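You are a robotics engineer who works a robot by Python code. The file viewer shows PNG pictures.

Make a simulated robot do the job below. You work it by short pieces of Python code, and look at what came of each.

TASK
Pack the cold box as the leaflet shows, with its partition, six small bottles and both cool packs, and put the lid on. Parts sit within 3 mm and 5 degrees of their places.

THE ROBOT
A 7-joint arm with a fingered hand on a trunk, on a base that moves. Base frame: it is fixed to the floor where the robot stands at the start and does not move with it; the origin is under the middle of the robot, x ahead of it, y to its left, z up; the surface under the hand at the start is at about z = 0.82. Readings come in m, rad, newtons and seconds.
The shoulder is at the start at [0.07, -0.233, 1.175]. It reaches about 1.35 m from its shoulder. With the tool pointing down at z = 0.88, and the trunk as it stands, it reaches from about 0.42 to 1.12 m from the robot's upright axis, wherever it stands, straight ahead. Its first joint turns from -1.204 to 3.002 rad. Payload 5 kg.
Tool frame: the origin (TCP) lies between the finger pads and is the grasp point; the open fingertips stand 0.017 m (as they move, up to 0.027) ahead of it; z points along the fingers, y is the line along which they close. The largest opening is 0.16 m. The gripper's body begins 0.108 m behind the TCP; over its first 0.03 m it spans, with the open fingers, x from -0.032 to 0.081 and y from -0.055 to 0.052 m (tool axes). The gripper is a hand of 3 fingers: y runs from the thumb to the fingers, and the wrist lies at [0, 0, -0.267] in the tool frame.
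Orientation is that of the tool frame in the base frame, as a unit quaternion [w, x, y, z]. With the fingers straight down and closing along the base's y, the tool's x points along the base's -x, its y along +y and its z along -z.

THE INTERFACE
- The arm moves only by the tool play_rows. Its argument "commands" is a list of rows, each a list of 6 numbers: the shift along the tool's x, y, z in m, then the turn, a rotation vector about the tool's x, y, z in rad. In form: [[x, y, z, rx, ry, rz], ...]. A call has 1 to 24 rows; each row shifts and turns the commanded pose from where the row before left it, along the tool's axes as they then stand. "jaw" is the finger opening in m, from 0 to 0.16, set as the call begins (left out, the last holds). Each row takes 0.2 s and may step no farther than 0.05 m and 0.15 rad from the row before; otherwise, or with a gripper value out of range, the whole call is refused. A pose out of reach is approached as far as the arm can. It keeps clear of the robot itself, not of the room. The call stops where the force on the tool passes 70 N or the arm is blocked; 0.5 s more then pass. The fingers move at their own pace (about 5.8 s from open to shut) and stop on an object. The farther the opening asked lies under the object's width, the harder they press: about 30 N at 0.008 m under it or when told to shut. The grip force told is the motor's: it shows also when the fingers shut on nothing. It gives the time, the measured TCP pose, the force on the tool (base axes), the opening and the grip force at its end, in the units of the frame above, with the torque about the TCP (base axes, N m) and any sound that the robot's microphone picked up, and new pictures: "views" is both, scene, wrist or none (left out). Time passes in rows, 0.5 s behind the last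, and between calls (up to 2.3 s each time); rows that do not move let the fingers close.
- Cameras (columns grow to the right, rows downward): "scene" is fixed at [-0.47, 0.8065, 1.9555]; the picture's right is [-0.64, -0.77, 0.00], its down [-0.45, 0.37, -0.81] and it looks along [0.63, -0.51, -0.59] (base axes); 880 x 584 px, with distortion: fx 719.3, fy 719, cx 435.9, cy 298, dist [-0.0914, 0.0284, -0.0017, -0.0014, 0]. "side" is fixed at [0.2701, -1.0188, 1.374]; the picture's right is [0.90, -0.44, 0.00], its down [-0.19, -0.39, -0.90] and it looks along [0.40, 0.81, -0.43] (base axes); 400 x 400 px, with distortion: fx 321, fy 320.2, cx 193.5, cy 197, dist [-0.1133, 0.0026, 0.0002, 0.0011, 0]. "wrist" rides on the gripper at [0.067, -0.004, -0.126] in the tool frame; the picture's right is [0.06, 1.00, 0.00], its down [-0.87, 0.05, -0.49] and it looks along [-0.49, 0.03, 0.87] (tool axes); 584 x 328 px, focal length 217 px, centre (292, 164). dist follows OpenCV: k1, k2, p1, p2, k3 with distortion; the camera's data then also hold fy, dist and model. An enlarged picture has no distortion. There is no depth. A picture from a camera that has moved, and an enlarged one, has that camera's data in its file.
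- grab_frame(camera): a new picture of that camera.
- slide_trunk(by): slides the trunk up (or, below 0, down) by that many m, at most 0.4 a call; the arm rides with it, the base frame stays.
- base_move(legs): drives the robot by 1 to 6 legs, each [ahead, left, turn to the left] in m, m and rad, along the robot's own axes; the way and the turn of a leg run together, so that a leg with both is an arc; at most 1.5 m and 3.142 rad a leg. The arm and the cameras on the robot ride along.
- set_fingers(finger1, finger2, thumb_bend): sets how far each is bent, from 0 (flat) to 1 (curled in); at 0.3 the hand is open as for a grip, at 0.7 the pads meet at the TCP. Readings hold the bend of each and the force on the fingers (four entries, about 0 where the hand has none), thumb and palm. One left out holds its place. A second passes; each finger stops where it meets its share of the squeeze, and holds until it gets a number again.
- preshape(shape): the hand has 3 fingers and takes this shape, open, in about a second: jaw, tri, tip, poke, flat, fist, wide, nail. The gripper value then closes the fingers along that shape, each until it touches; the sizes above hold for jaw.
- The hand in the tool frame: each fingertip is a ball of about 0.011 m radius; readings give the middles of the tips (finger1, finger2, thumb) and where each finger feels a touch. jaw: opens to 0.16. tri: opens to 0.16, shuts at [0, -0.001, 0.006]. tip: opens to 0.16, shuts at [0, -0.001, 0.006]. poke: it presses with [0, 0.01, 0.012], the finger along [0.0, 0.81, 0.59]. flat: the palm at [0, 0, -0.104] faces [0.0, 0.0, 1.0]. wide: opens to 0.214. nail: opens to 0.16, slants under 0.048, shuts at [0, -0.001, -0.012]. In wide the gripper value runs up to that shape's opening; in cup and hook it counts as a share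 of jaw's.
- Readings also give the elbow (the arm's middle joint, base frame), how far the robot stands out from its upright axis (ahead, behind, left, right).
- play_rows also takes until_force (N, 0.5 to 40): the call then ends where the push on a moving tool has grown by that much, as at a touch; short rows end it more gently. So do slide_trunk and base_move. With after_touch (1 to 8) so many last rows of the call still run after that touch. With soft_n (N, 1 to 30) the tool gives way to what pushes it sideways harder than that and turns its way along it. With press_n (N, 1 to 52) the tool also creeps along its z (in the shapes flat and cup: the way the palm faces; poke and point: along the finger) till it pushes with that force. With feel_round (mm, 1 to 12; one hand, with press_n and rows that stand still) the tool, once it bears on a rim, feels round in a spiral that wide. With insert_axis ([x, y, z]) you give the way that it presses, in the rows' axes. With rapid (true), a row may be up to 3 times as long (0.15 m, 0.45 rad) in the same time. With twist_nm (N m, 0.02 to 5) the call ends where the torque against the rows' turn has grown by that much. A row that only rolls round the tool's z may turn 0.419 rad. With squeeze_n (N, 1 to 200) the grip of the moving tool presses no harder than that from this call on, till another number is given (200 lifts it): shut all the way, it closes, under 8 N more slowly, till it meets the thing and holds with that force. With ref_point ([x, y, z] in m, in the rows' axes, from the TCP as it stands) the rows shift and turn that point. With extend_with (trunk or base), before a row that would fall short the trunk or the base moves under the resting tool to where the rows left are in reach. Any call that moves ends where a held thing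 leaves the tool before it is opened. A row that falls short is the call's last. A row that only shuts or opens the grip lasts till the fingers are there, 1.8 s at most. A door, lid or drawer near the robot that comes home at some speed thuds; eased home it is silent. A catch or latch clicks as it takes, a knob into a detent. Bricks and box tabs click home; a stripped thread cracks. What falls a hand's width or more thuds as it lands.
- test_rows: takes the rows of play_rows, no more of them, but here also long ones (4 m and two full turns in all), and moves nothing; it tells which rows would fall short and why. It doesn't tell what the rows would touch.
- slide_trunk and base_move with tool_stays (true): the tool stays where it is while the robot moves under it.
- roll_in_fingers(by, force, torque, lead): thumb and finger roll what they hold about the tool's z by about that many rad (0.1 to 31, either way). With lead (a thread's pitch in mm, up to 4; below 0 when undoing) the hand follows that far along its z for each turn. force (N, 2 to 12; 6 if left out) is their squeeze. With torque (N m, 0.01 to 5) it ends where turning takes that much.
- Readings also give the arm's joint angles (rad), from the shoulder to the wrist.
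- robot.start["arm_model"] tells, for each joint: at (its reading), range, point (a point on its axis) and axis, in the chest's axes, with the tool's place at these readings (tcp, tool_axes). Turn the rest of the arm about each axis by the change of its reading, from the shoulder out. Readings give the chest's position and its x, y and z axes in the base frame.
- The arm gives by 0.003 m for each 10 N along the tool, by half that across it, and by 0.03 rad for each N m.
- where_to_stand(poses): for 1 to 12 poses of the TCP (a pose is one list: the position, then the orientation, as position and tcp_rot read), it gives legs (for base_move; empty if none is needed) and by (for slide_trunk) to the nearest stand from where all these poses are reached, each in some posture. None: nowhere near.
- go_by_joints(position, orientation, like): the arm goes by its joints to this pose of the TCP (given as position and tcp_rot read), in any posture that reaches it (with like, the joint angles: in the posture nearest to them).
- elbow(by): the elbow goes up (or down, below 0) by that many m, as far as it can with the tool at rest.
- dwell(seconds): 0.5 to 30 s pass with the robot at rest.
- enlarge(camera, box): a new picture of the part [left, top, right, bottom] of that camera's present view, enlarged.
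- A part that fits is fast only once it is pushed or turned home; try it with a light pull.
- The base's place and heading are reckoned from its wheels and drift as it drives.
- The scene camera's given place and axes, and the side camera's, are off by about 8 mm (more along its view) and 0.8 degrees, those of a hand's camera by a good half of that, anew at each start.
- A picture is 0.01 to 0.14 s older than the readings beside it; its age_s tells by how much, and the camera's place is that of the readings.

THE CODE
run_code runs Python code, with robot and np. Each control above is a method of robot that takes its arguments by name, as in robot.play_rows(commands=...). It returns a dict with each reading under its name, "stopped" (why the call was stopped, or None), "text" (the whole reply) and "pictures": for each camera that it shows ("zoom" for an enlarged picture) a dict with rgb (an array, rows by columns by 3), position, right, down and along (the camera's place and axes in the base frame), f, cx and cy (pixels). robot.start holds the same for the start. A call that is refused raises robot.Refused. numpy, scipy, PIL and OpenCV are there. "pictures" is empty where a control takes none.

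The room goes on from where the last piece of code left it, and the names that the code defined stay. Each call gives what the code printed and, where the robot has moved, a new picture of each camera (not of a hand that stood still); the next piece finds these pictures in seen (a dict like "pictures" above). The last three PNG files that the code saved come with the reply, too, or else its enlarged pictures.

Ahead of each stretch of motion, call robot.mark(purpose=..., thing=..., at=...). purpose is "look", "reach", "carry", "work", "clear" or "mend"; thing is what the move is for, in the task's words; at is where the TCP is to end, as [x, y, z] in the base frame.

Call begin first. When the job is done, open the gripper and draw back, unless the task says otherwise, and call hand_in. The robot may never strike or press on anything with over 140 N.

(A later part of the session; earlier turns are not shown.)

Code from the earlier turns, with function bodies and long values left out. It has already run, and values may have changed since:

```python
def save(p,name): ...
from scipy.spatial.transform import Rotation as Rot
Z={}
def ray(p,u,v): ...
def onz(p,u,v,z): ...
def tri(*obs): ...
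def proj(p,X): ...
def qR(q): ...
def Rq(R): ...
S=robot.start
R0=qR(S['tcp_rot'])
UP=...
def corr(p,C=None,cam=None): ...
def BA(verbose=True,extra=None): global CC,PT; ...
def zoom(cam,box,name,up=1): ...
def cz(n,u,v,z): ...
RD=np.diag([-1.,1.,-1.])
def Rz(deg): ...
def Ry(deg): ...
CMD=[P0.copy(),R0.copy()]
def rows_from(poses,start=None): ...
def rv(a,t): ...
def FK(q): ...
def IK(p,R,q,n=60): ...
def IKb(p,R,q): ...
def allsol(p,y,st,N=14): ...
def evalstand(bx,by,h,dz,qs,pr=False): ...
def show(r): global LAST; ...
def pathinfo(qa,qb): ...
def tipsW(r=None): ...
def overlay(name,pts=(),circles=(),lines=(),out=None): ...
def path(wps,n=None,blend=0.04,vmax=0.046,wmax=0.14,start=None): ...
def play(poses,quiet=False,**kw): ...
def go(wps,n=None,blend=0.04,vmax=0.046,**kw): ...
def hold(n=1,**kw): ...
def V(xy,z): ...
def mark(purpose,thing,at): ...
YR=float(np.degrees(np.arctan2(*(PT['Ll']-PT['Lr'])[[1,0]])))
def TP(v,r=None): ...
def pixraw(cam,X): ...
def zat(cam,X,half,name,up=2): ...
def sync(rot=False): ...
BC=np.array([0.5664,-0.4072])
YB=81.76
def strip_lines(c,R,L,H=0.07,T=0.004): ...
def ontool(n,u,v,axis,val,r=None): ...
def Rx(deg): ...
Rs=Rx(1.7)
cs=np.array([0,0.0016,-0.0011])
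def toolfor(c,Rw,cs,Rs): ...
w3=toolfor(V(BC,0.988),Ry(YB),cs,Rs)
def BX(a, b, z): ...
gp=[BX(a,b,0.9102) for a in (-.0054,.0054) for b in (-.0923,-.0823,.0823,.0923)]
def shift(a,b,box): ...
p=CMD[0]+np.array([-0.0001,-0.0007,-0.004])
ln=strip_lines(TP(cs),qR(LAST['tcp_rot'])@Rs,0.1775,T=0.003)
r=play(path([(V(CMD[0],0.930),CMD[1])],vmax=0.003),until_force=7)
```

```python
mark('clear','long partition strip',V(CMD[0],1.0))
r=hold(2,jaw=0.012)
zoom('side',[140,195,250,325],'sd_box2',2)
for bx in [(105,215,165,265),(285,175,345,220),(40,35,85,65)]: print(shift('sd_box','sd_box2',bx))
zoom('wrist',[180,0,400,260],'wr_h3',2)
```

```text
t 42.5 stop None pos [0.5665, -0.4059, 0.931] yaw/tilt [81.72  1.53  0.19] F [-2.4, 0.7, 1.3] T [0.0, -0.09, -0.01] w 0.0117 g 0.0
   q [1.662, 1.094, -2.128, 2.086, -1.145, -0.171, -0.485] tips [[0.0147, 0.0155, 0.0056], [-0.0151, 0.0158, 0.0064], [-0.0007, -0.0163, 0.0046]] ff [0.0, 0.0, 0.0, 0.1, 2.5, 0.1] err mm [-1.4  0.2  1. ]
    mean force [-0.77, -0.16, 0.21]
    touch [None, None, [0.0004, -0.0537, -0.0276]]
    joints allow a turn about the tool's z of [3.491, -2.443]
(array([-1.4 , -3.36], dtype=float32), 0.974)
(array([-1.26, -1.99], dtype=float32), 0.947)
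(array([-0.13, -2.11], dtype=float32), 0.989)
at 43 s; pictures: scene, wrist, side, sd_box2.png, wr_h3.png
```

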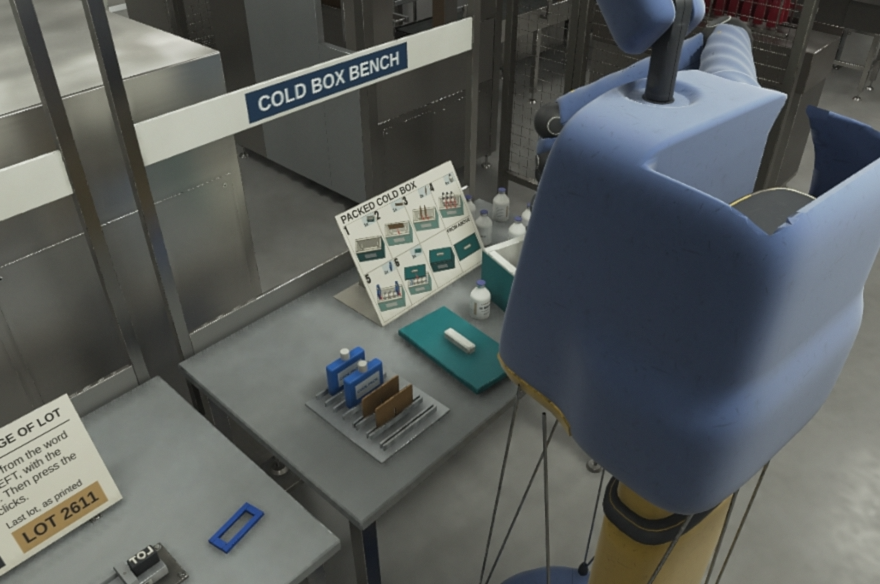

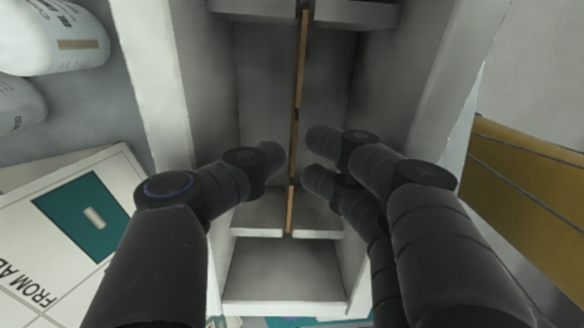

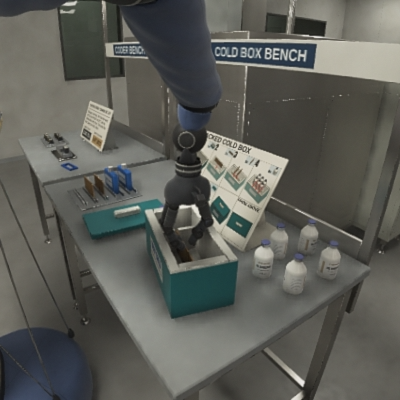

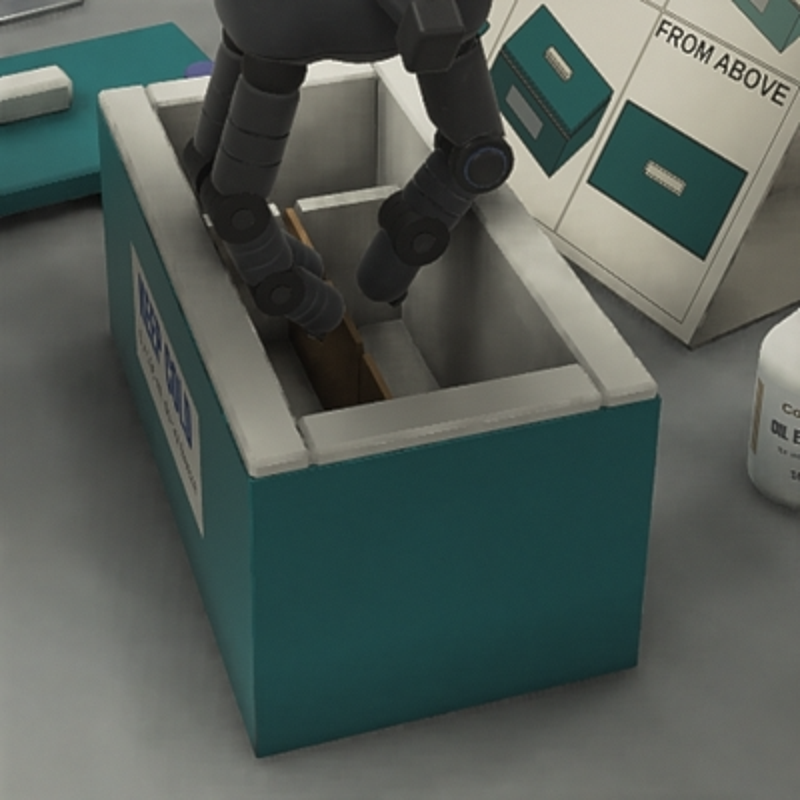

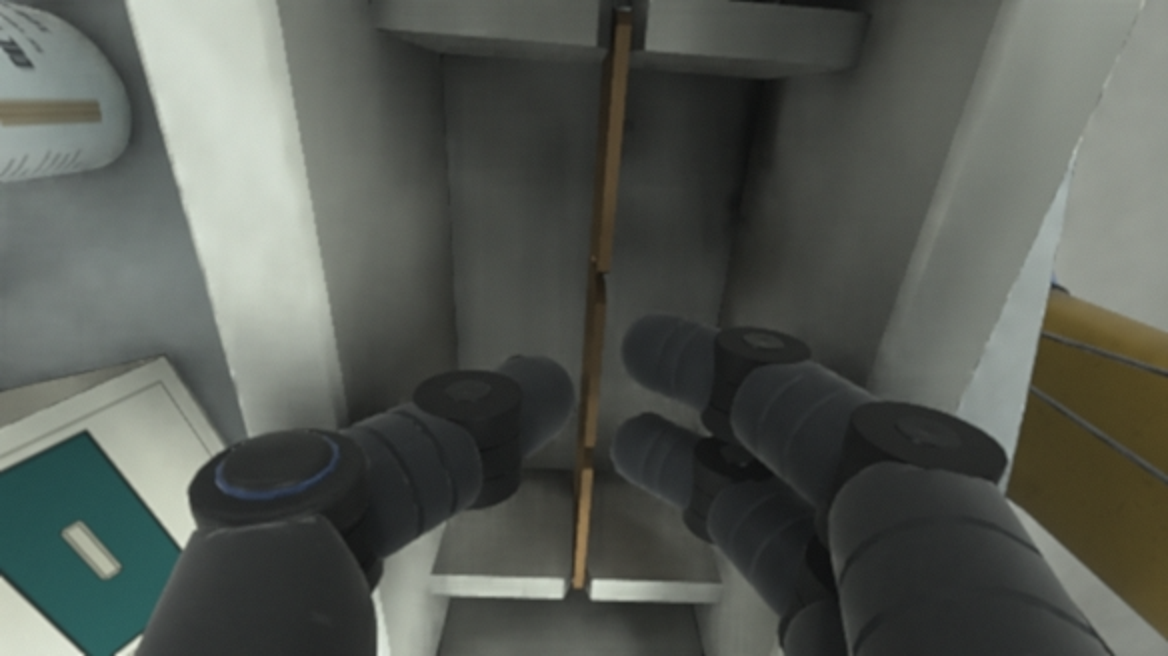

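```python
zoom('wrist',[230,0,380,125],'wr_a',2)
zoom('wrist',[220,160,360,245],'wr_b',2)
C1=(PT['c1r']+PT['c1l'])/2;C2=(PT['c2r']+PT['c2l'])/2;print(C1,C2)
mark('reach','first cross strip',V(C1,0.8945))
r=go([(V(CMD[0],1.02),Ry(YB)),(V([0.50,-0.1],1.01),Ry(89)),(V(C1,0.98),Ry(YR)),(V(C1,0.92),Ry(YR))],n=22,blend=[0.04,0.15,0.045],jaw=0.012)
zat('scene',V(C1,0.89),0.08,'sc_h3',1)
```

```text
[0.4251 0.1924 0.8969] [0.4666 0.1976 0.8968]
t 48.0 stop None pos [0.422, 0.1917, 0.9168] yaw/tilt [97.38 -0.51 -0.29] F [-0.2, 0.9, -0.8] T [0.01, -0.01, 0.01] w 0.0124 g 0.1
   q [1.545, -0.11, -2.011, 2.018, -1.194, -0.218, 0.394] tips [[0.0147, 0.0155, 0.0056], [-0.0151, 0.0158, 0.0064], [-0.0003, -0.0185, 0.0051]] ff [0.0, 0.1, 0.1, 0.1, 0.0, 0.0] err mm [-3.1 -0.7 -3.2]
    joints allow a turn about the tool's z of [2.618, -3.491]
at 48 s; pictures: scene, wrist, side, wr_a.png, wr_b.png, sc_h3.png
```

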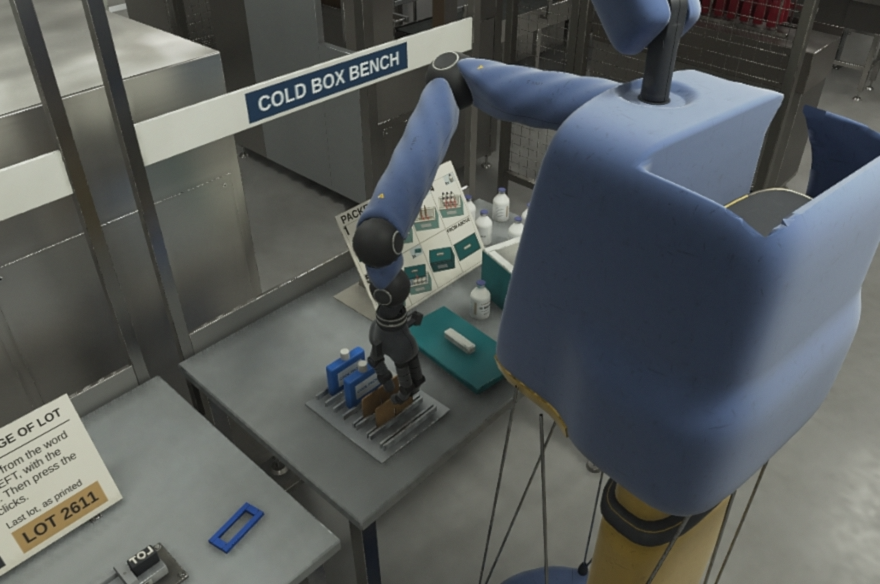

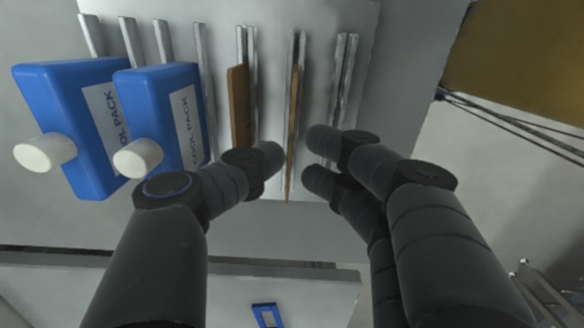

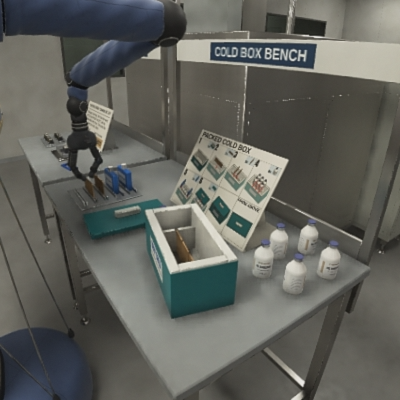

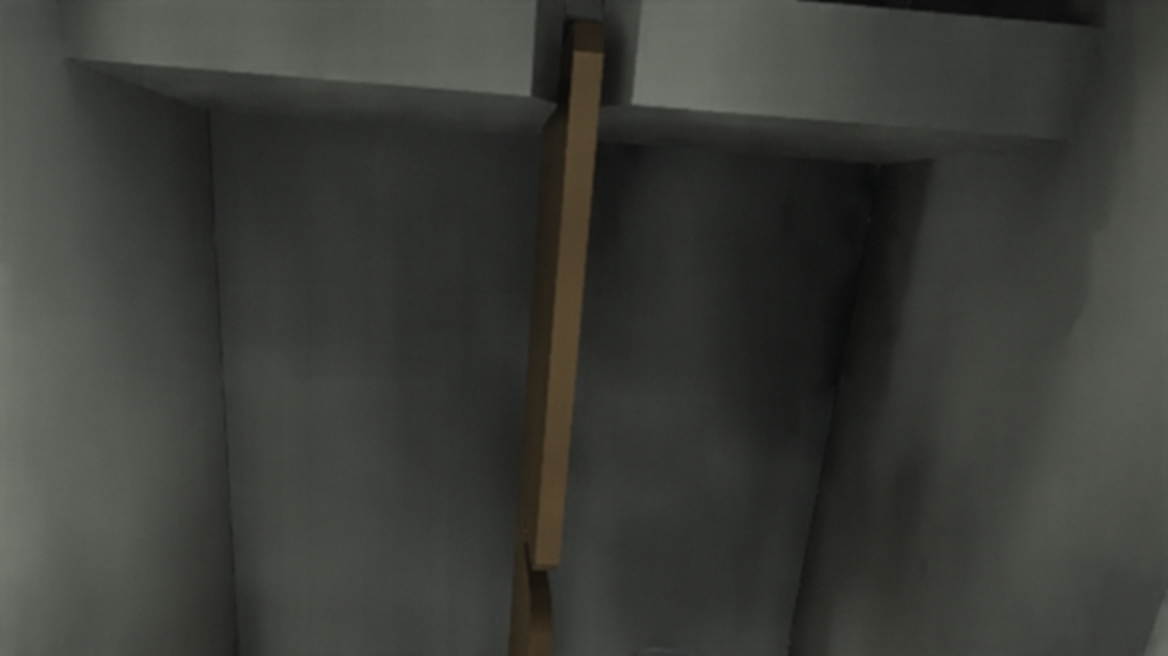

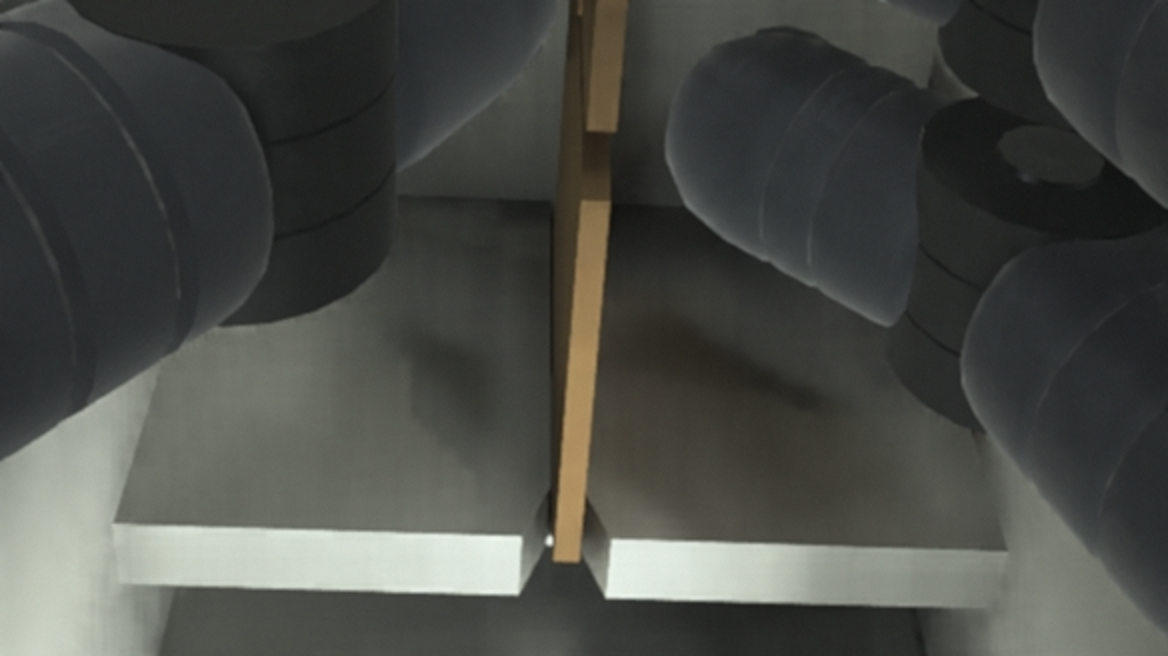

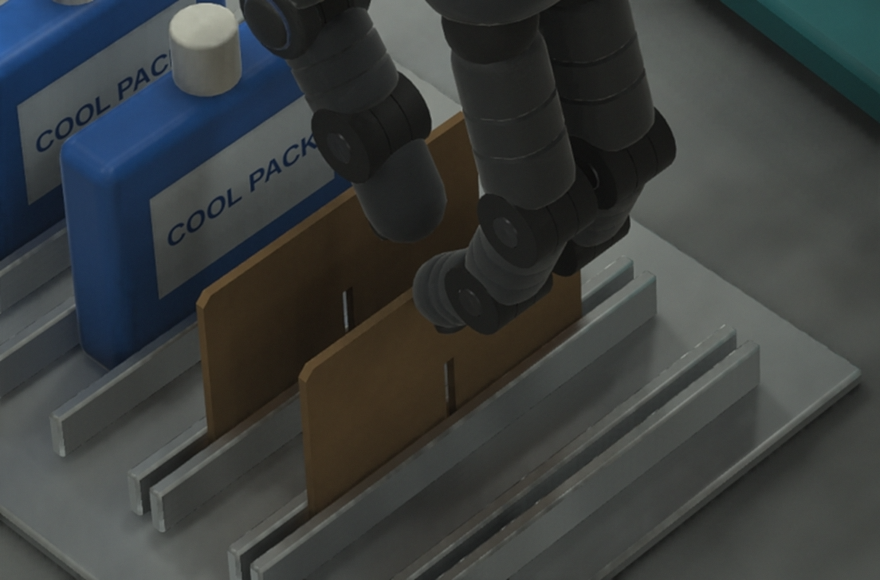

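```python
Rm1=Rot.from_euler('zyx',[81.56,1.84,0.38],degrees=True).as_matrix()@RD;Rt=w3[1]
Rerr=(Rt@Rm1.T@Rt)@qR([-0.01,-0.654,0.756,0.013]).T;print(np.degrees(Rot.from_matrix(Rerr).as_rotvec()))
ps=np.array([0.5679,-0.4061,0.93])
ptrue=ps+[0.0013,0.0002,0]+Rerr@(CMD[0]-ps);print(ptrue,LAST['position'])
CMD[:]=[ptrue,Rerr@CMD[1]]
def play(poses,**kw):
    for i in range(0,len(poses),24):
        part=poses[i:i+24]
        r=robot.play_rows(commands=rows_from(part),**kw)
        if r['stopped']:
            pp=[(CMD[0],CMD[1])]+list(part);m=np.array(r['position']);best=None
            for (a,Ra),(b,Rb) in zip(pp[:-1],pp[1:]):
                s=np.clip((m-a)@(b-a)/((b-a)@(b-a)+1e-12),0,1);x=a+s*(b-a)
                if best is None or np.linalg.norm(x-m)<best[0]: best=(np.linalg.norm(x-m),x,Ra@Rot.from_rotvec(s*Rot.from_matrix(Ra.T@Rb).as_rotvec()).as_matrix())
            CMD[:]=[best[1],best[2]];break
        CMD[:]=[np.array(part[-1][0]),part[-1][1]]
    show(r);return r
g=robot.grab_frame(camera='wrist');print(g.keys(),g['text'])
pw=g['pictures']['wrist'];print(pw['position'],TP([0.067,-0.0045,-0.127]))
pts={'Rn':('wr_a',633,104),'Rf':('wr_a',531,96),'Ln':('wr_b',609,540),'Lf':('wr_b',521,536),'Lwn':('wr_b',1006,551),'Lwf':('wr_b',114,523),'endR':('wr_a',588,52),'endL':('wr_b',567,561),'n1a':('wr_a',547,565),'n2a':('wr_b',602,131),'n2b':('wr_b',595,200)}
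M={k:cz(*v,0.9102) for k,v in pts.items()}
gL=(M['Ln']+M['Lf'])/2;gR=(M['Rn']+M['Rf'])/2
BC=((gL+gR)/2)[:2];YB=float(np.degrees(np.arctan2(*(gL-gR)[[1,0]])));print(BC,YB)
def inbox(X): return (Rz(90-YB)@(np.array(X)-V(BC,0))*1000).round(1)
for k in M: print(k,inbox(M[k]))
zoom('wrist',[200,50,380,210],'wr_h3',2)
overlay('wr_h3',[PT[k] for k in ['c1r','c1l','c2r','p1']])
```

```text
[-0.2623 -0.3183  0.2323]
[0.424  0.192  0.9165] [0.422, 0.1917, 0.9168]
dict_keys(['stopped', 'text', 'taken', 'pictures']) taken
[0.4358 0.1269 1.0446] [0.4339 0.1265 1.0442]
[ 0.5669 -0.4034] 81.60540382034434
Rn [ -5.4 -81.9 910.2]
Rf [  5.4 -81.9 910.2]
Ln [ -5.3  82.  910.2]
Lf [  5.3  81.8 910.2]
Lwn [-54.   81.8 910.2]
Lwf [ 53.7  81.7 910.2]
endR [ -0.2 -86.1 910.2]
endL [ -0.5  85.8 910.2]
n1a [ -0.3 -32.3 910.2]
n2a [ -0.4  23.2 910.2]
n2b [ -0.3  31.9 910.2]
at 48 s; pictures: wr_h3.png
```

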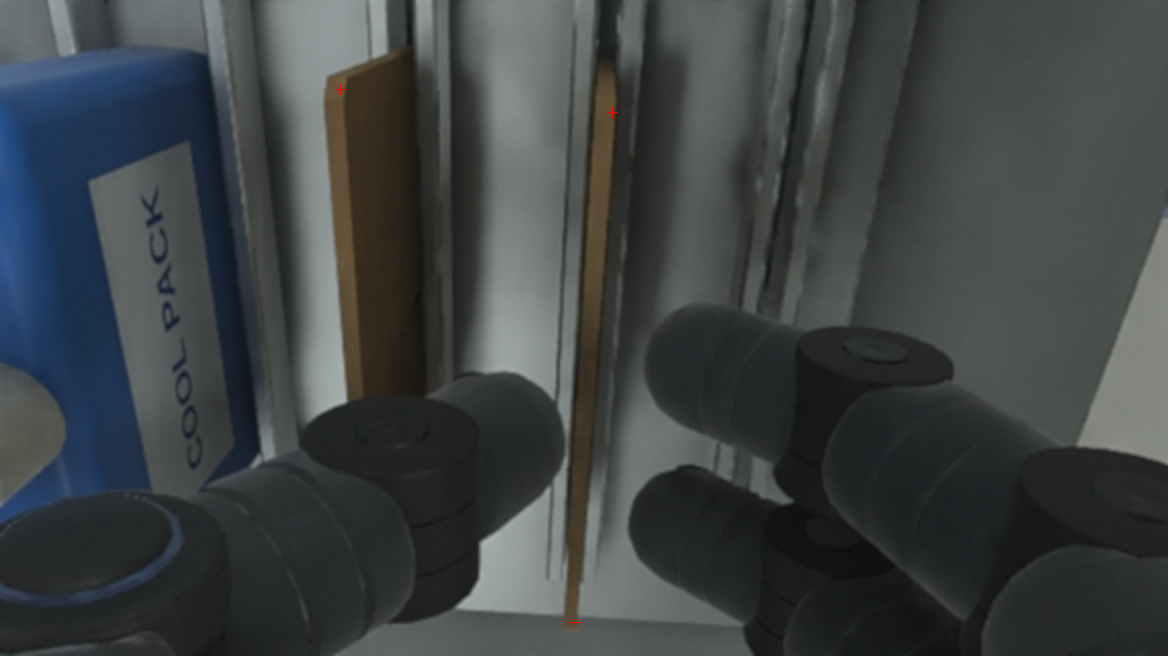

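```python
r=go([(V(C1+[0.0006,0,0],0.909),Ry(YR)),(V(C1+[0.0006,0,0],0.8955),Ry(YR))],n=5,blend=0.003)
r=hold(2,jaw=0.0,squeeze_n=18)
zoom('wrist',[200,40,380,220],'wr_g',2)
NB=[-0.0279,0.0276]
mark('carry','first cross strip',BX(0,NB[0],0.93))
r=go([(V(C1,0.97),Ry(YR)),(V(C1+[0.008,-0.025,0],1.02),Ry(YR-4))],n=8,blend=0.025)
zat('side',TP([0,0,0.02]),0.1,'sd_h3',2)
zoom('wrist',[200,40,380,220],'wr_h3',2)
zat('scene',TP([0,0,0.03]),0.08,'sc_h3',1)
ln=strip_lines(TP(cs),qR(LAST['tcp_rot'])@Rs,0.106,T=0.003)
for n in ['sd_h3','wr_h3','sc_h3']: overlay(n,lines=ln)
```

```text
t 49.3 stop None pos [0.4266, 0.191, 0.8962] yaw/tilt [97.38  0.01  0.16] F [0.8, -0.1, -0.1] T [-0.02, 0.02, -0.01] w 0.0124 g 0.0
   q [1.517, -0.103, -2.033, 1.991, -1.173, -0.237, 0.361] tips [[0.0147, 0.0155, 0.0056], [-0.0151, 0.0158, 0.0064], [-0.0003, -0.0185, 0.0051]] ff [0.0, 0.1, 0.0, 0.0, 0.1, 0.0] err mm [ 0.9 -1.4  0.7]
    joints allow a turn about the tool's z of [2.618, -3.491]
t 50.7 stop None pos [0.4262, 0.1912, 0.8961] yaw/tilt [97.38  0.01  0.16] F [0.1, -0.3, 0.4] T [0.01, 0.03, -0.01] w 0.0014 g 17.5
   q [1.515, -0.103, -2.033, 1.991, -1.173, -0.237, 0.361] tips [[0.0143, 0.0105, 0.0052], [-0.0147, 0.0099, 0.006], [0.0, -0.0099, 0.0038]] ff [7.9, 7.8, 0.0, 0.0, 15.5, 0.0] err mm [ 0.5 -1.2  0.6]
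    mean force [-0.12, 0.13, 0.05]
    touch [[0.0149, 0.002, 0.0055], [-0.015, 0.0017, 0.0048], [-0.0001, -0.0013, 0.0041]]
    joints allow a turn about the tool's z of [2.618, -3.491]
t 52.7 stop None pos [0.4341, 0.1658, 1.0204] yaw/tilt [93.24  0.    0.16] F [0.4, -0.9, 0.0] T [-0.03, 0.01, -0.02] w 0.0014 g 18.0
   q [1.728, -0.045, -1.929, 2.149, -1.18, -0.066, 0.524] tips [[0.0143, 0.0105, 0.0052], [-0.0147, 0.0099, 0.006], [0.0, -0.0099, 0.0038]] ff [7.9, 7.6, 0.0, 0.0, 15.4, 0.0] err mm [ 1.  -1.6  0.4]
    touch [[0.0152, 0.0017, 0.0044], [-0.0141, 0.0027, 0.0052], [0.0003, -0.0006, 0.0036]]
    joints allow a turn about the tool's z of [2.443, -3.491]
at 53 s; pictures: scene, wrist, side, sd_h3.png, wr_h3.png, sc_h3.png
```

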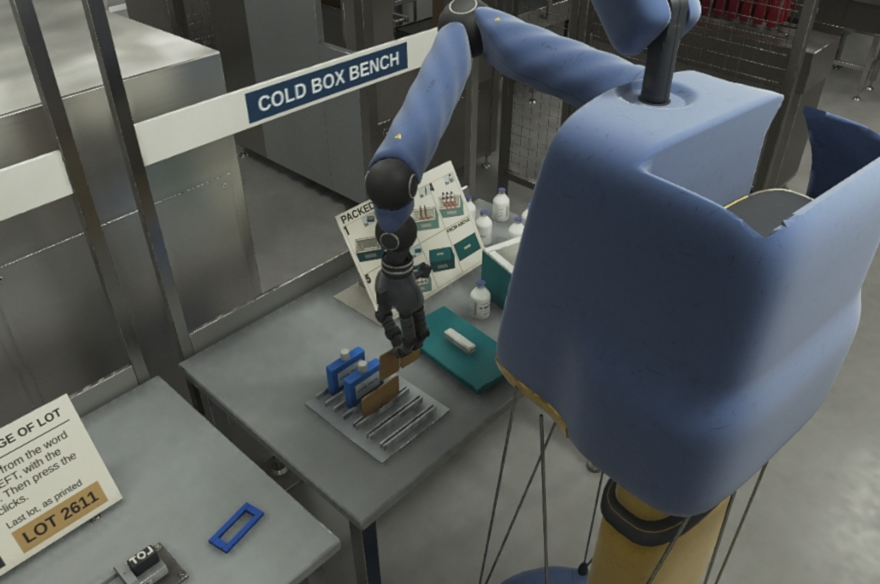

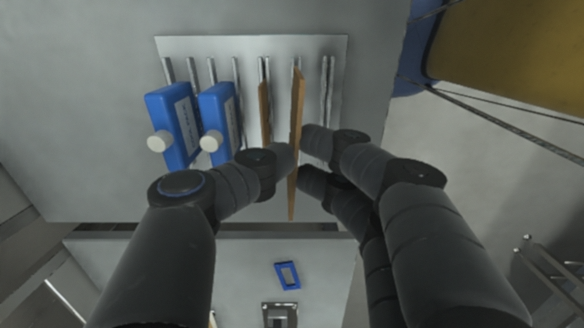

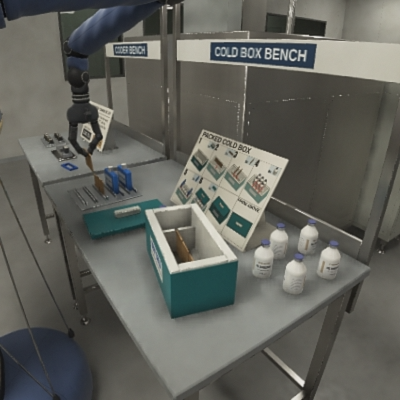

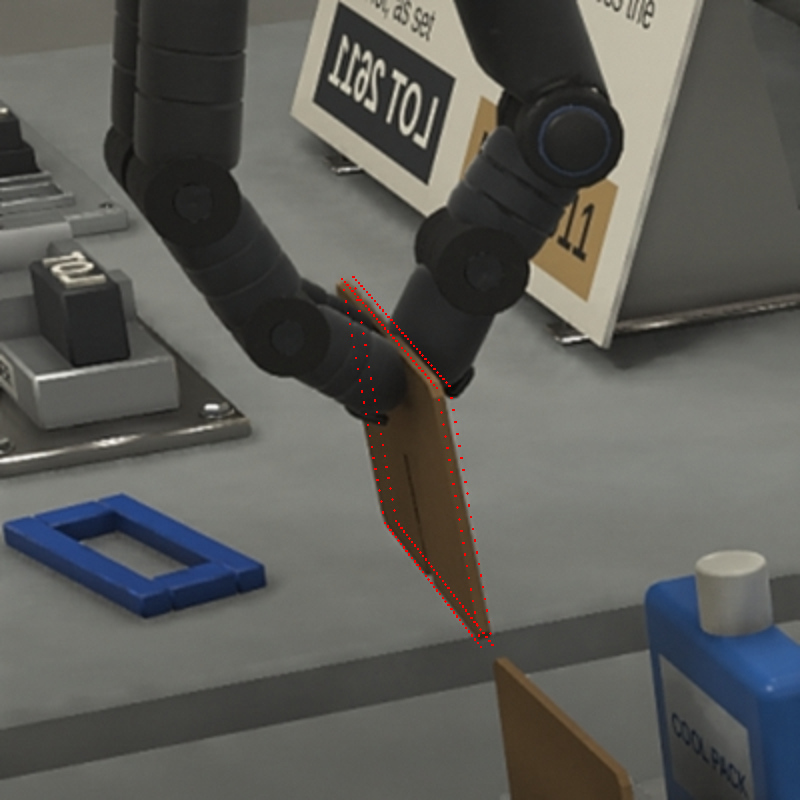

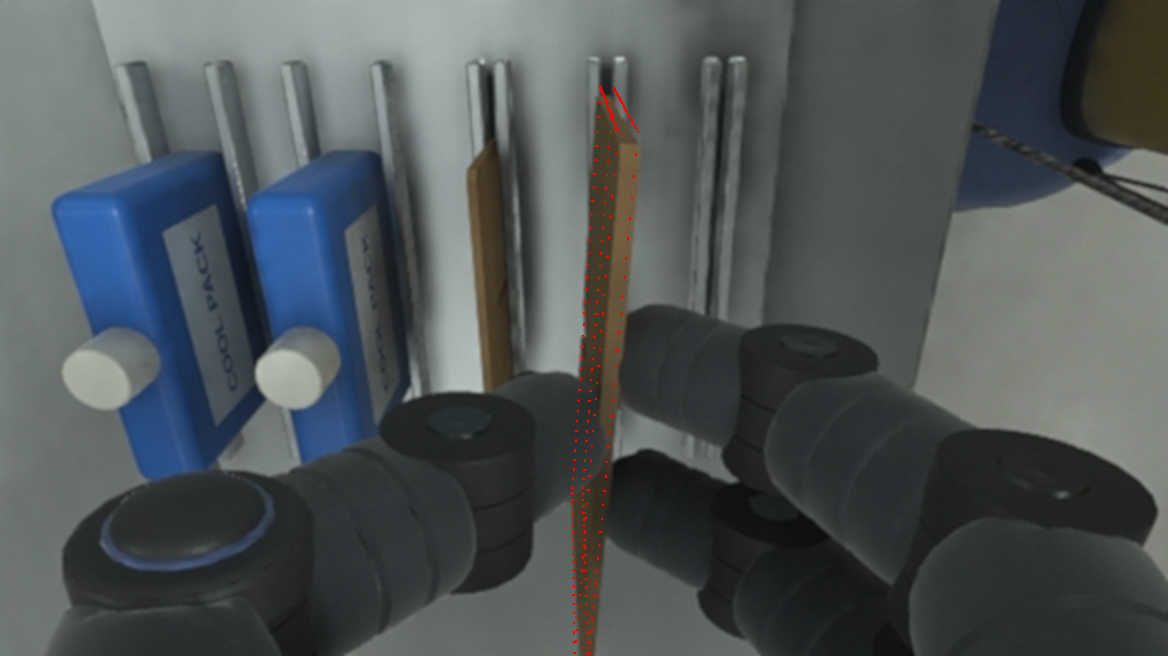

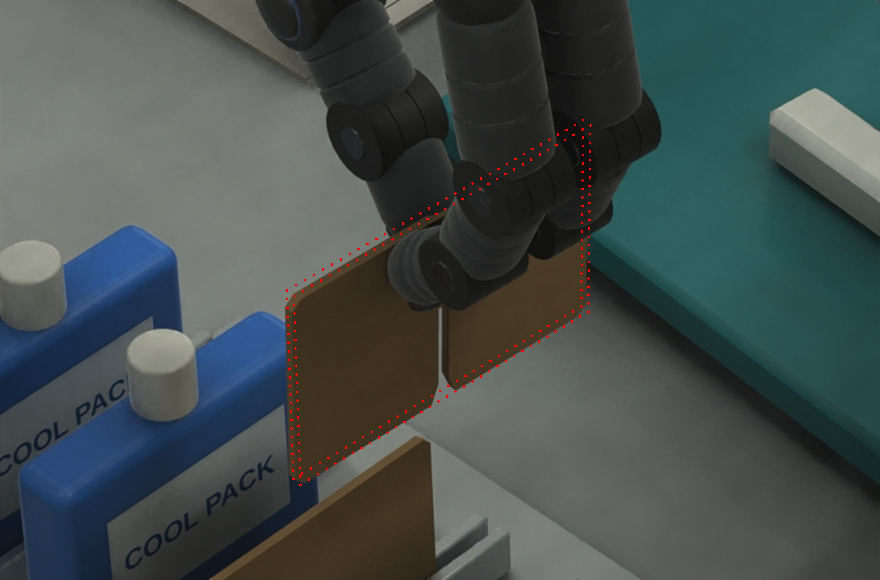

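```python
pw0=S['pictures']['wrist']
WR=R0.T@np.stack([pw0['right'],pw0['down'],pw0['along']],1);WP=np.array([0.0669,-0.0045,-0.1266])
def Wt(n):
    q=dict(Z[n]);q['position']=WP;q['right'],q['down'],q['along']=WR.T;return corr(q)
def wt(n,u,v,z): return onz(Wt(n),u/UP[n],v/UP[n],z)
def toolpose(n):
    p=Z[n];R=np.stack([p['right'],p['down'],p['along']],1)@np.linalg.inv(WR);return p['position']-R@WP,R
a=wt('wr_h3',629,143,-0.0008);print(a,wt('wr_h3',604,97,0.066),toolpose('wr_h3')[0],CMD[0])
cs=np.array([a[0]-0.050,0.0018,-0.0008]);Rs=Rx(2.4)
YC=YB-90
w2=toolfor(BX(0,NB[0],1.07),Ry(YC),cs,Rs);w3=toolfor(BX(0,NB[0],1.033),Ry(YC),cs,Rs)
pl=path([(V([0.51,-0.1],1.07),Ry(48)),w2,w3],n=21,blend=[0.15,0.02])
print(len(pl),robot.test_rows(commands=rows_from(pl))['text'])
r=play(pl+[pl[-1]])
zoom('wrist',[170,20,410,230],'wr_h3',2);print(toolpose('wr_h3')[0],CMD[0])
zat('side',BX(0,NB[0],0.96),0.11,'sd_h3',3)
def boxlines():
    L=[]
    for a,b,z in [(.054,.1203,.953),(.054,.082,.9102),(.0015,.086,.9102)]:
        c=[BX(-a,-b,z),BX(a,-b,z),BX(a,b,z),BX(-a,b,z)];L+=[(c[i],c[(i+1)%4]) for i in range(4)]
    return L
npts=[BX(0,b+d,.9102) for b in NB for d in (-.0044,.0044)]
for n in ['sd_h3','wr_h3']: overlay(n,pts=npts,lines=boxlines()+strip_lines(BX(0,NB[0],1.033),Ry(YC),0.106,T=0.003))
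```

```text
[ 0.052   0.0011 -0.0008] [ 0.0515 -0.0019  0.066 ] [0.4332 0.1663 1.0205] [0.4331 0.1674 1.02  ]
21 every row is in reach
fingertips at the last pose, as now bent (base frame): [[0.55, -0.421, 1.028], [0.58, -0.426, 1.027], [0.562, -0.443, 1.028]]
t 57.9 stop None pos [0.5651, -0.4325, 1.0328] yaw/tilt [-8.48 -0.29  2.39] F [-0.3, -0.2, 0.0] T [-0.03, -0.01, -0.01] w 0.0015 g 17.9
   q [1.883, 1.208, -2.154, 2.169, -1.237, -0.052, 1.065] tips [[0.0143, 0.0105, 0.0052], [-0.0144, 0.0106, 0.0051], [0.0, -0.0099, 0.0038]] ff [7.8, 8.0, 0.0, 0.1, 15.9, 0.1] err mm [0.6 0.5 0.7]
    touch [[0.0148, 0.0025, 0.0052], [-0.0152, 0.002, 0.005], [0.0001, -0.0002, 0.0041]]
    joints allow a turn about the tool's z of [1.92, -4.014]
[ 0.5656 -0.4315  1.0322] [ 0.5645 -0.433   1.0321]
at 58 s; pictures: scene, wrist, side, sd_h3.png, wr_h3.png
```

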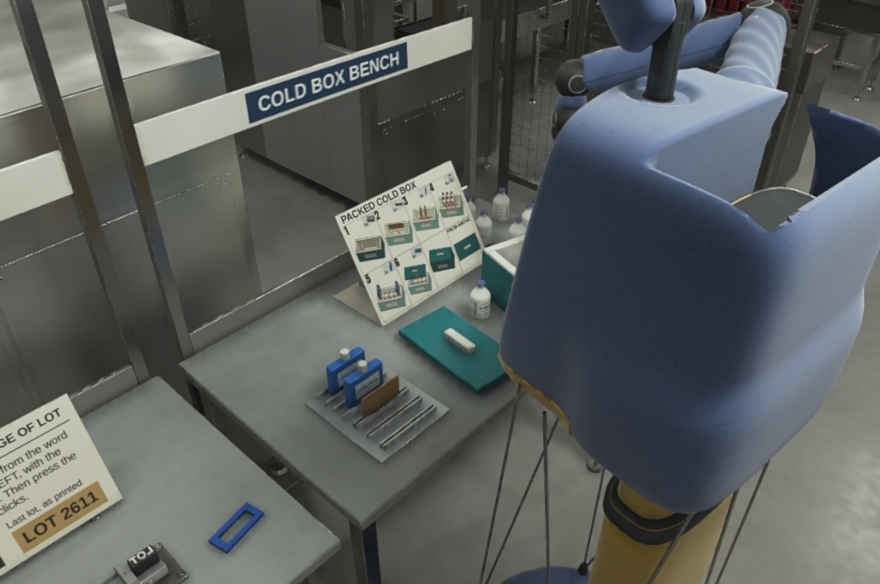

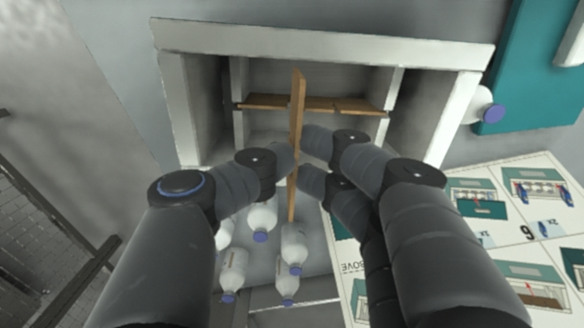

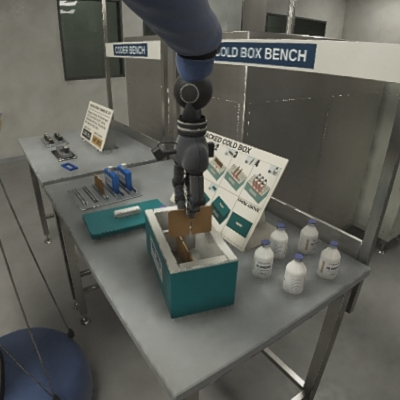

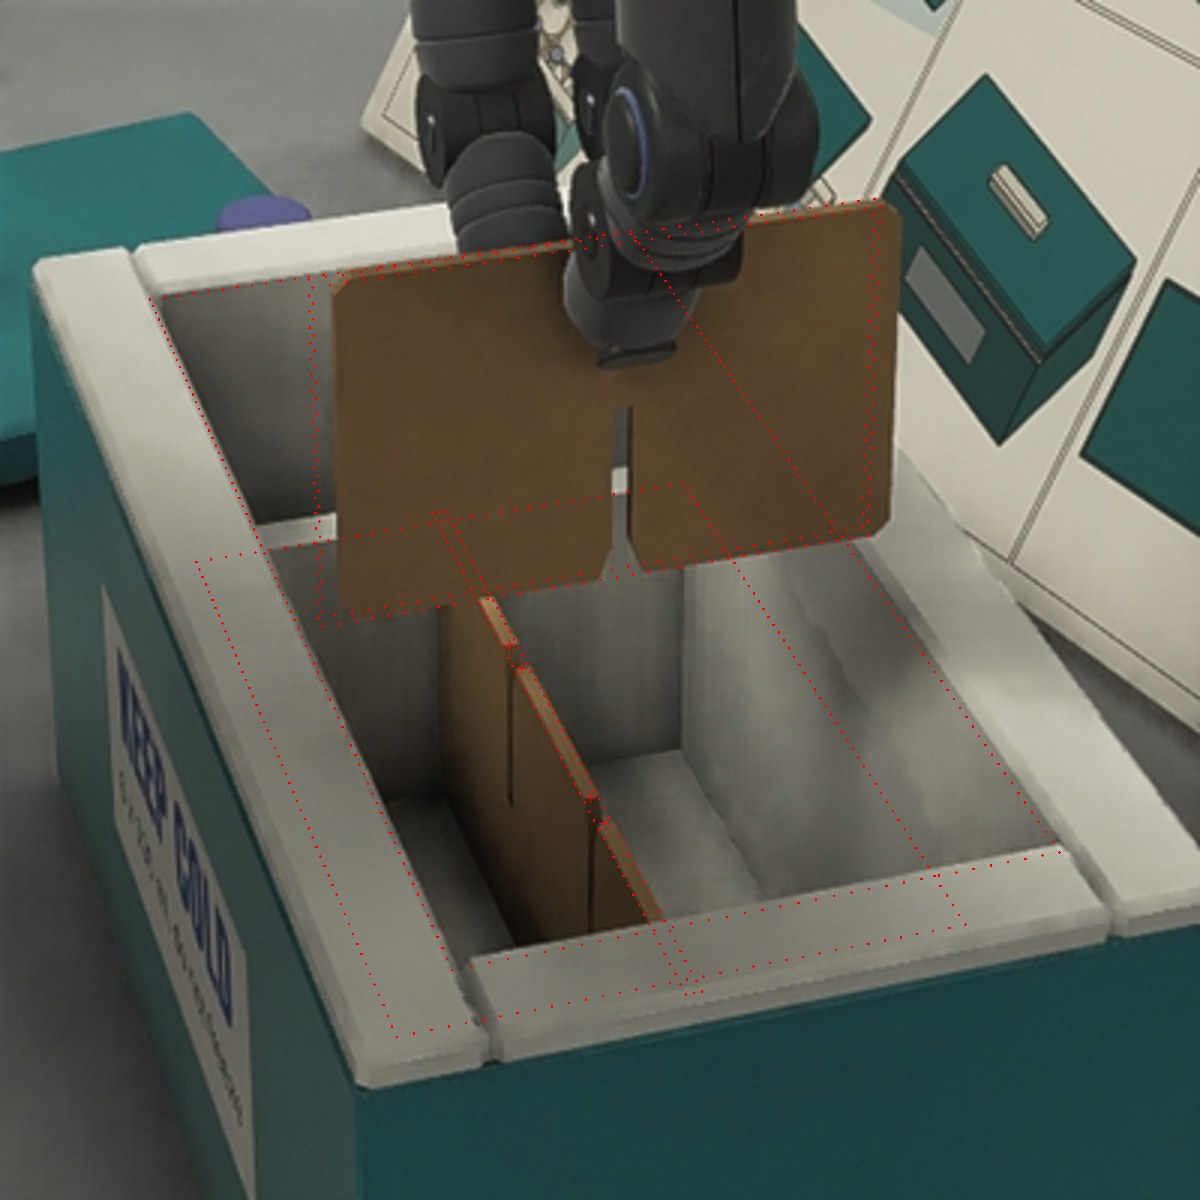

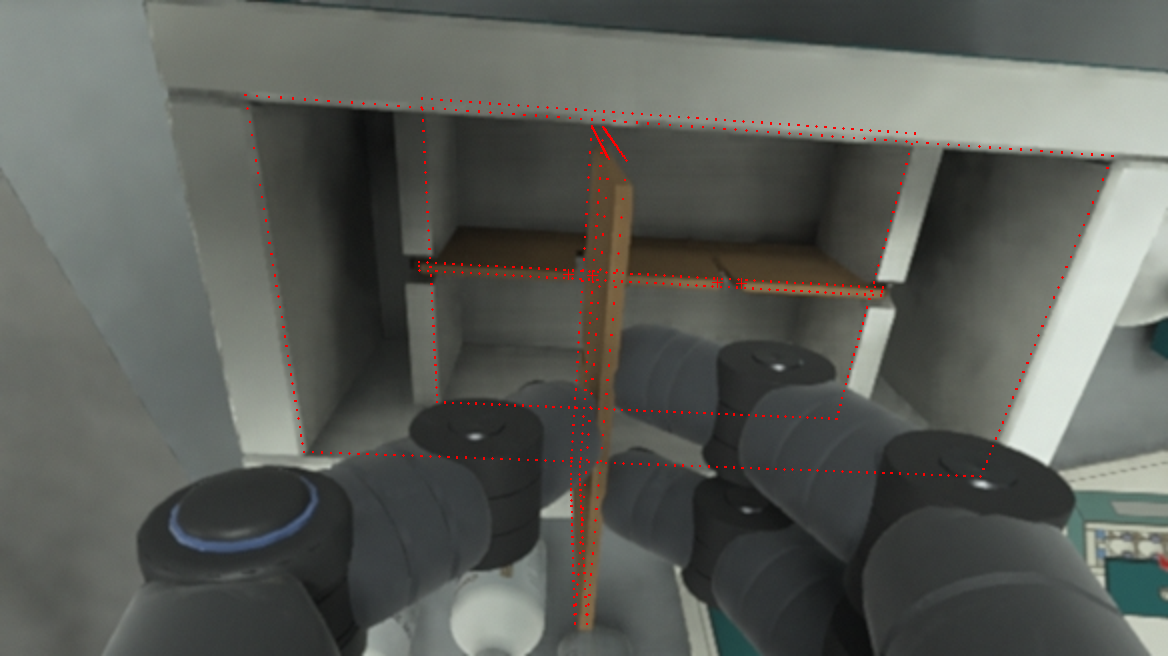

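```python
def dB(a,b,z=0): return Rz(YB-90)@np.array([a,b,z])*0.001
p=CMD[0]+dB(-4.1,-0.7,-3)
pl=path([(p,CMD[1]),(V(p,1.012),CMD[1])],blend=0.001,vmax=0.003)[:-2]
pl+=[(V(p,z),CMD[1]) for z in np.linspace(pl[-1][0][2],0.984,8)[1:]]
r=play(pl,until_force=6)
zoom('wrist',[170,20,410,230],'wr_h3',2);print(toolpose('wr_h3')[0],CMD[0])
zat('side',BX(0,NB[0],0.935),0.075,'sd_h3',3)
for n in ['sd_h3','wr_h3']: overlay(n,pts=npts,lines=boxlines()+strip_lines(BX(0,NB[0],CMD[0][2]+.0009),Ry(YC),0.106,T=0.003))
```

```text
t 61.3 stop None pos [0.5604, -0.433, 0.9843] yaw/tilt [-8.49 -0.18  2.4 ] F [0.9, 0.8, 0.8] T [-0.04, -0.01, 0.01] w 0.0015 g 18.1
   q [1.794, 1.201, -2.164, 2.142, -1.168, -0.117, 1.035] tips [[0.0143, 0.0105, 0.0052], [-0.0144, 0.0106, 0.0051], [0.0, -0.0099, 0.0038]] ff [7.9, 8.2, 0.0, 0.0, 16.0, 0.1] err mm [0.  0.1 0.3]
    touch [[0.0154, 0.0024, 0.0053], [-0.0149, 0.0016, 0.0053], [0.0, -0.001, 0.004]]
    joints allow a turn about the tool's z of [1.92, -4.014]
[ 0.5596 -0.4335  0.9837] [ 0.5604 -0.4331  0.984 ]
at 61 s; pictures: scene, wrist, side, sd_h3.png, wr_h3.png
```

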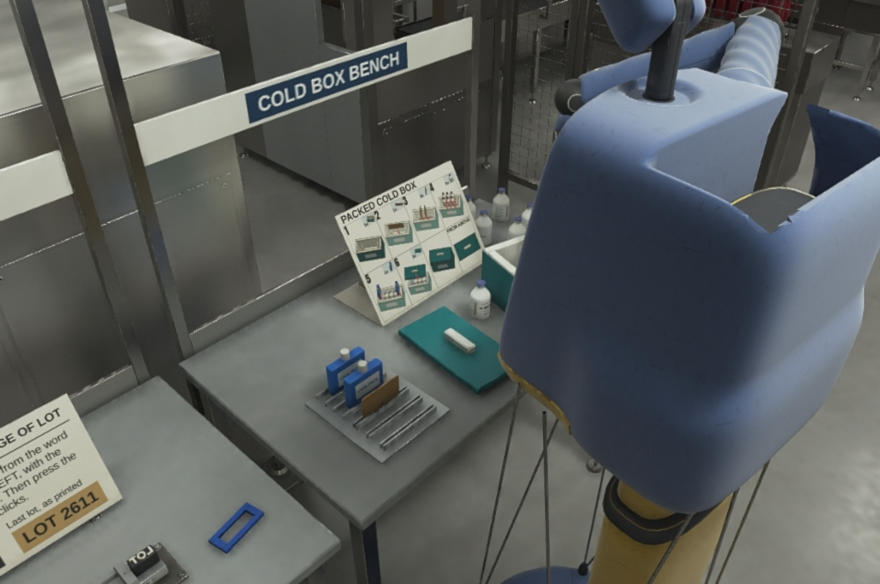

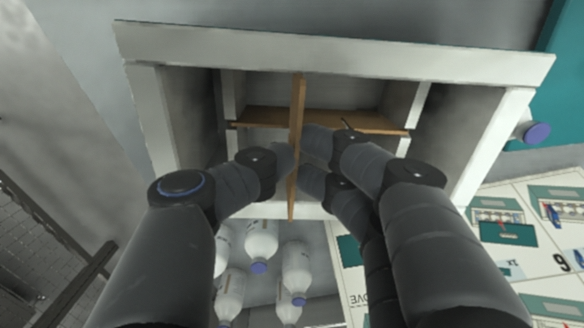

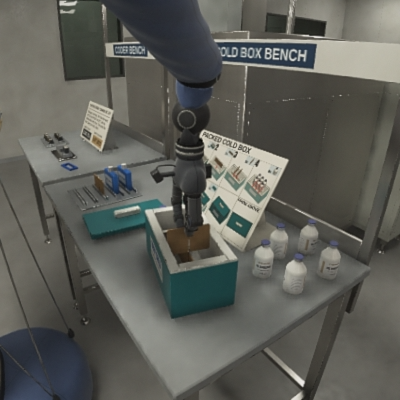

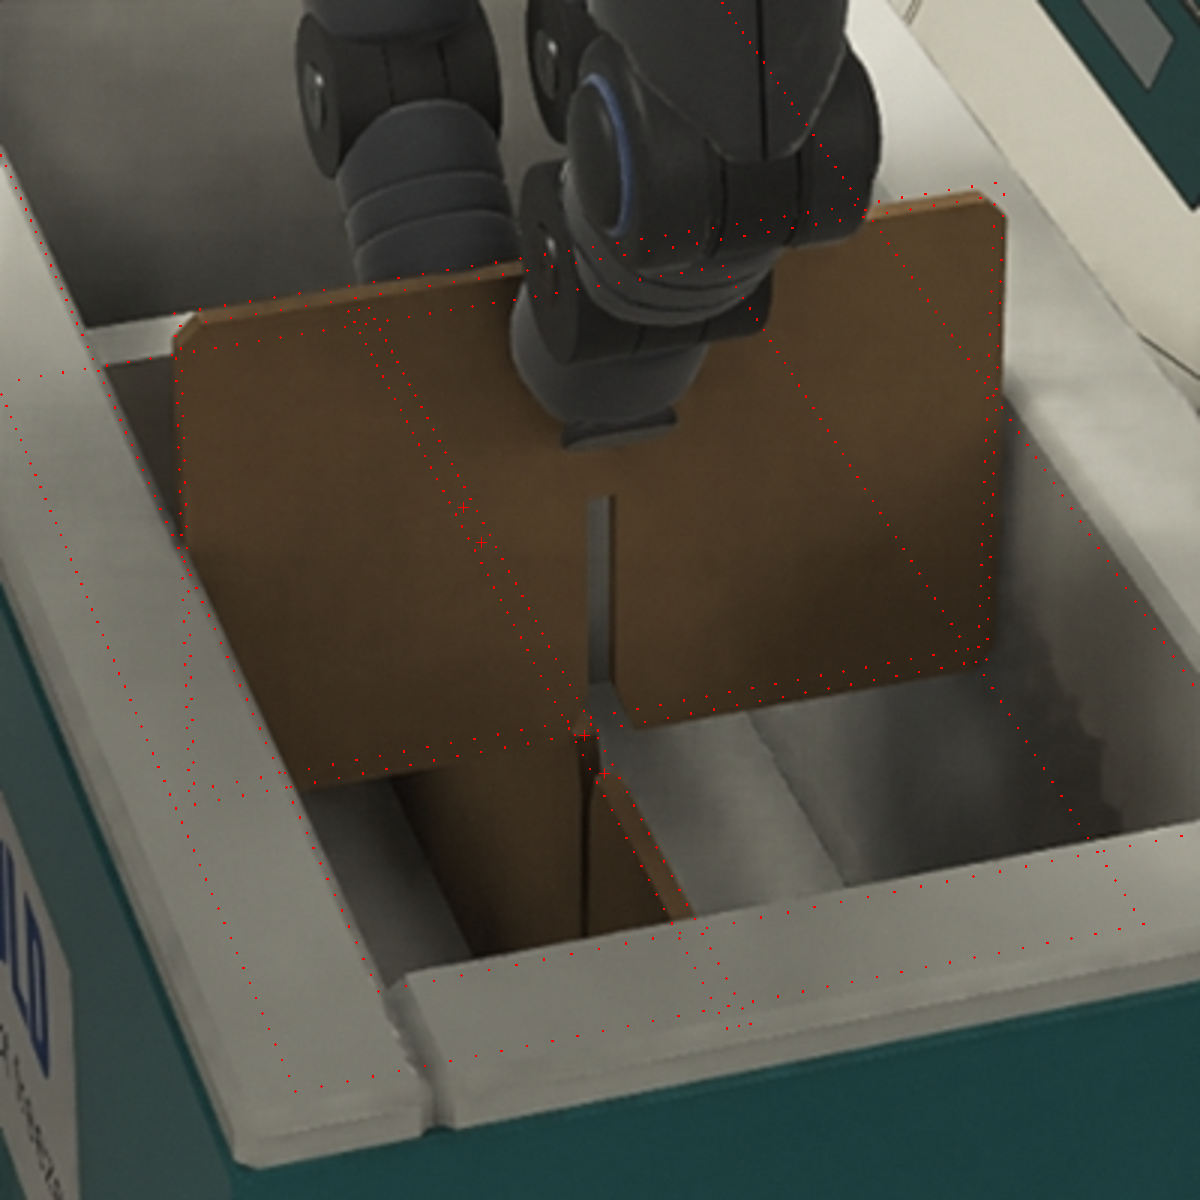

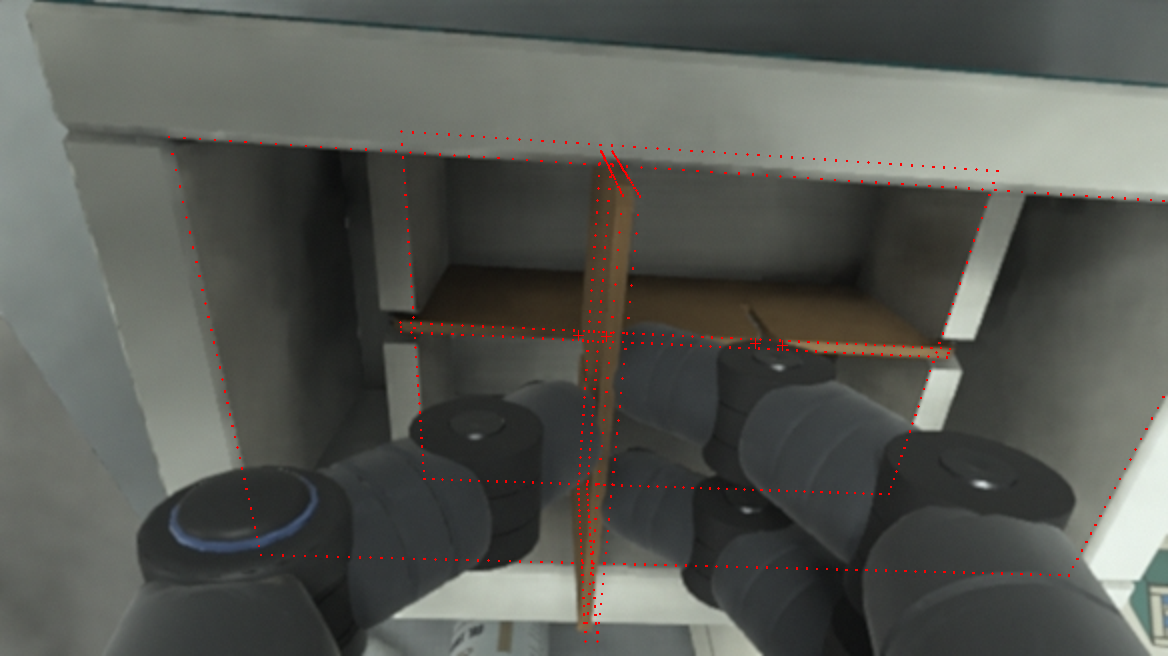

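```python
p=CMD[0]+dB(-0.2,0.6,-3)
r=play(path([(p,CMD[1]),(V(p,0.930),CMD[1])],blend=0.001,vmax=0.0035),until_force=6)
zoom('wrist',[170,20,410,230],'wr_h3',2);print(toolpose('wr_h3')[0],CMD[0])
zat('side',BX(0,NB[0],0.935),0.075,'sd_h3',2)
```

```text
t 65.4 stop None pos [0.5593, -0.4322, 0.9302] yaw/tilt [-8.37 -0.18  2.4 ] F [-0.1, 0.3, 0.4] T [0.01, -0.01, 0.0] w 0.0005 g 17.8
   q [1.679, 1.182, -2.142, 2.096, -1.105, -0.173, 1.002] tips [[0.0154, 0.01, 0.0065], [-0.0144, 0.0106, 0.0051], [0.0, -0.0099, 0.0038]] ff [7.7, 7.6, 0.1, 0.2, 15.4, 0.0] err mm [-1.   0.3  0.2]
    touch [[0.0154, 0.0019, 0.0054], [-0.0151, 0.0026, 0.0039], [-0.0004, -0.0014, 0.0044]]
    joints allow a turn about the tool's z of [1.92, -4.014]
[ 0.5592 -0.4321  0.9302] [ 0.5603 -0.4325  0.93  ]
at 65 s; pictures: scene, wrist, side, wr_h3.png, sd_h3.png
```

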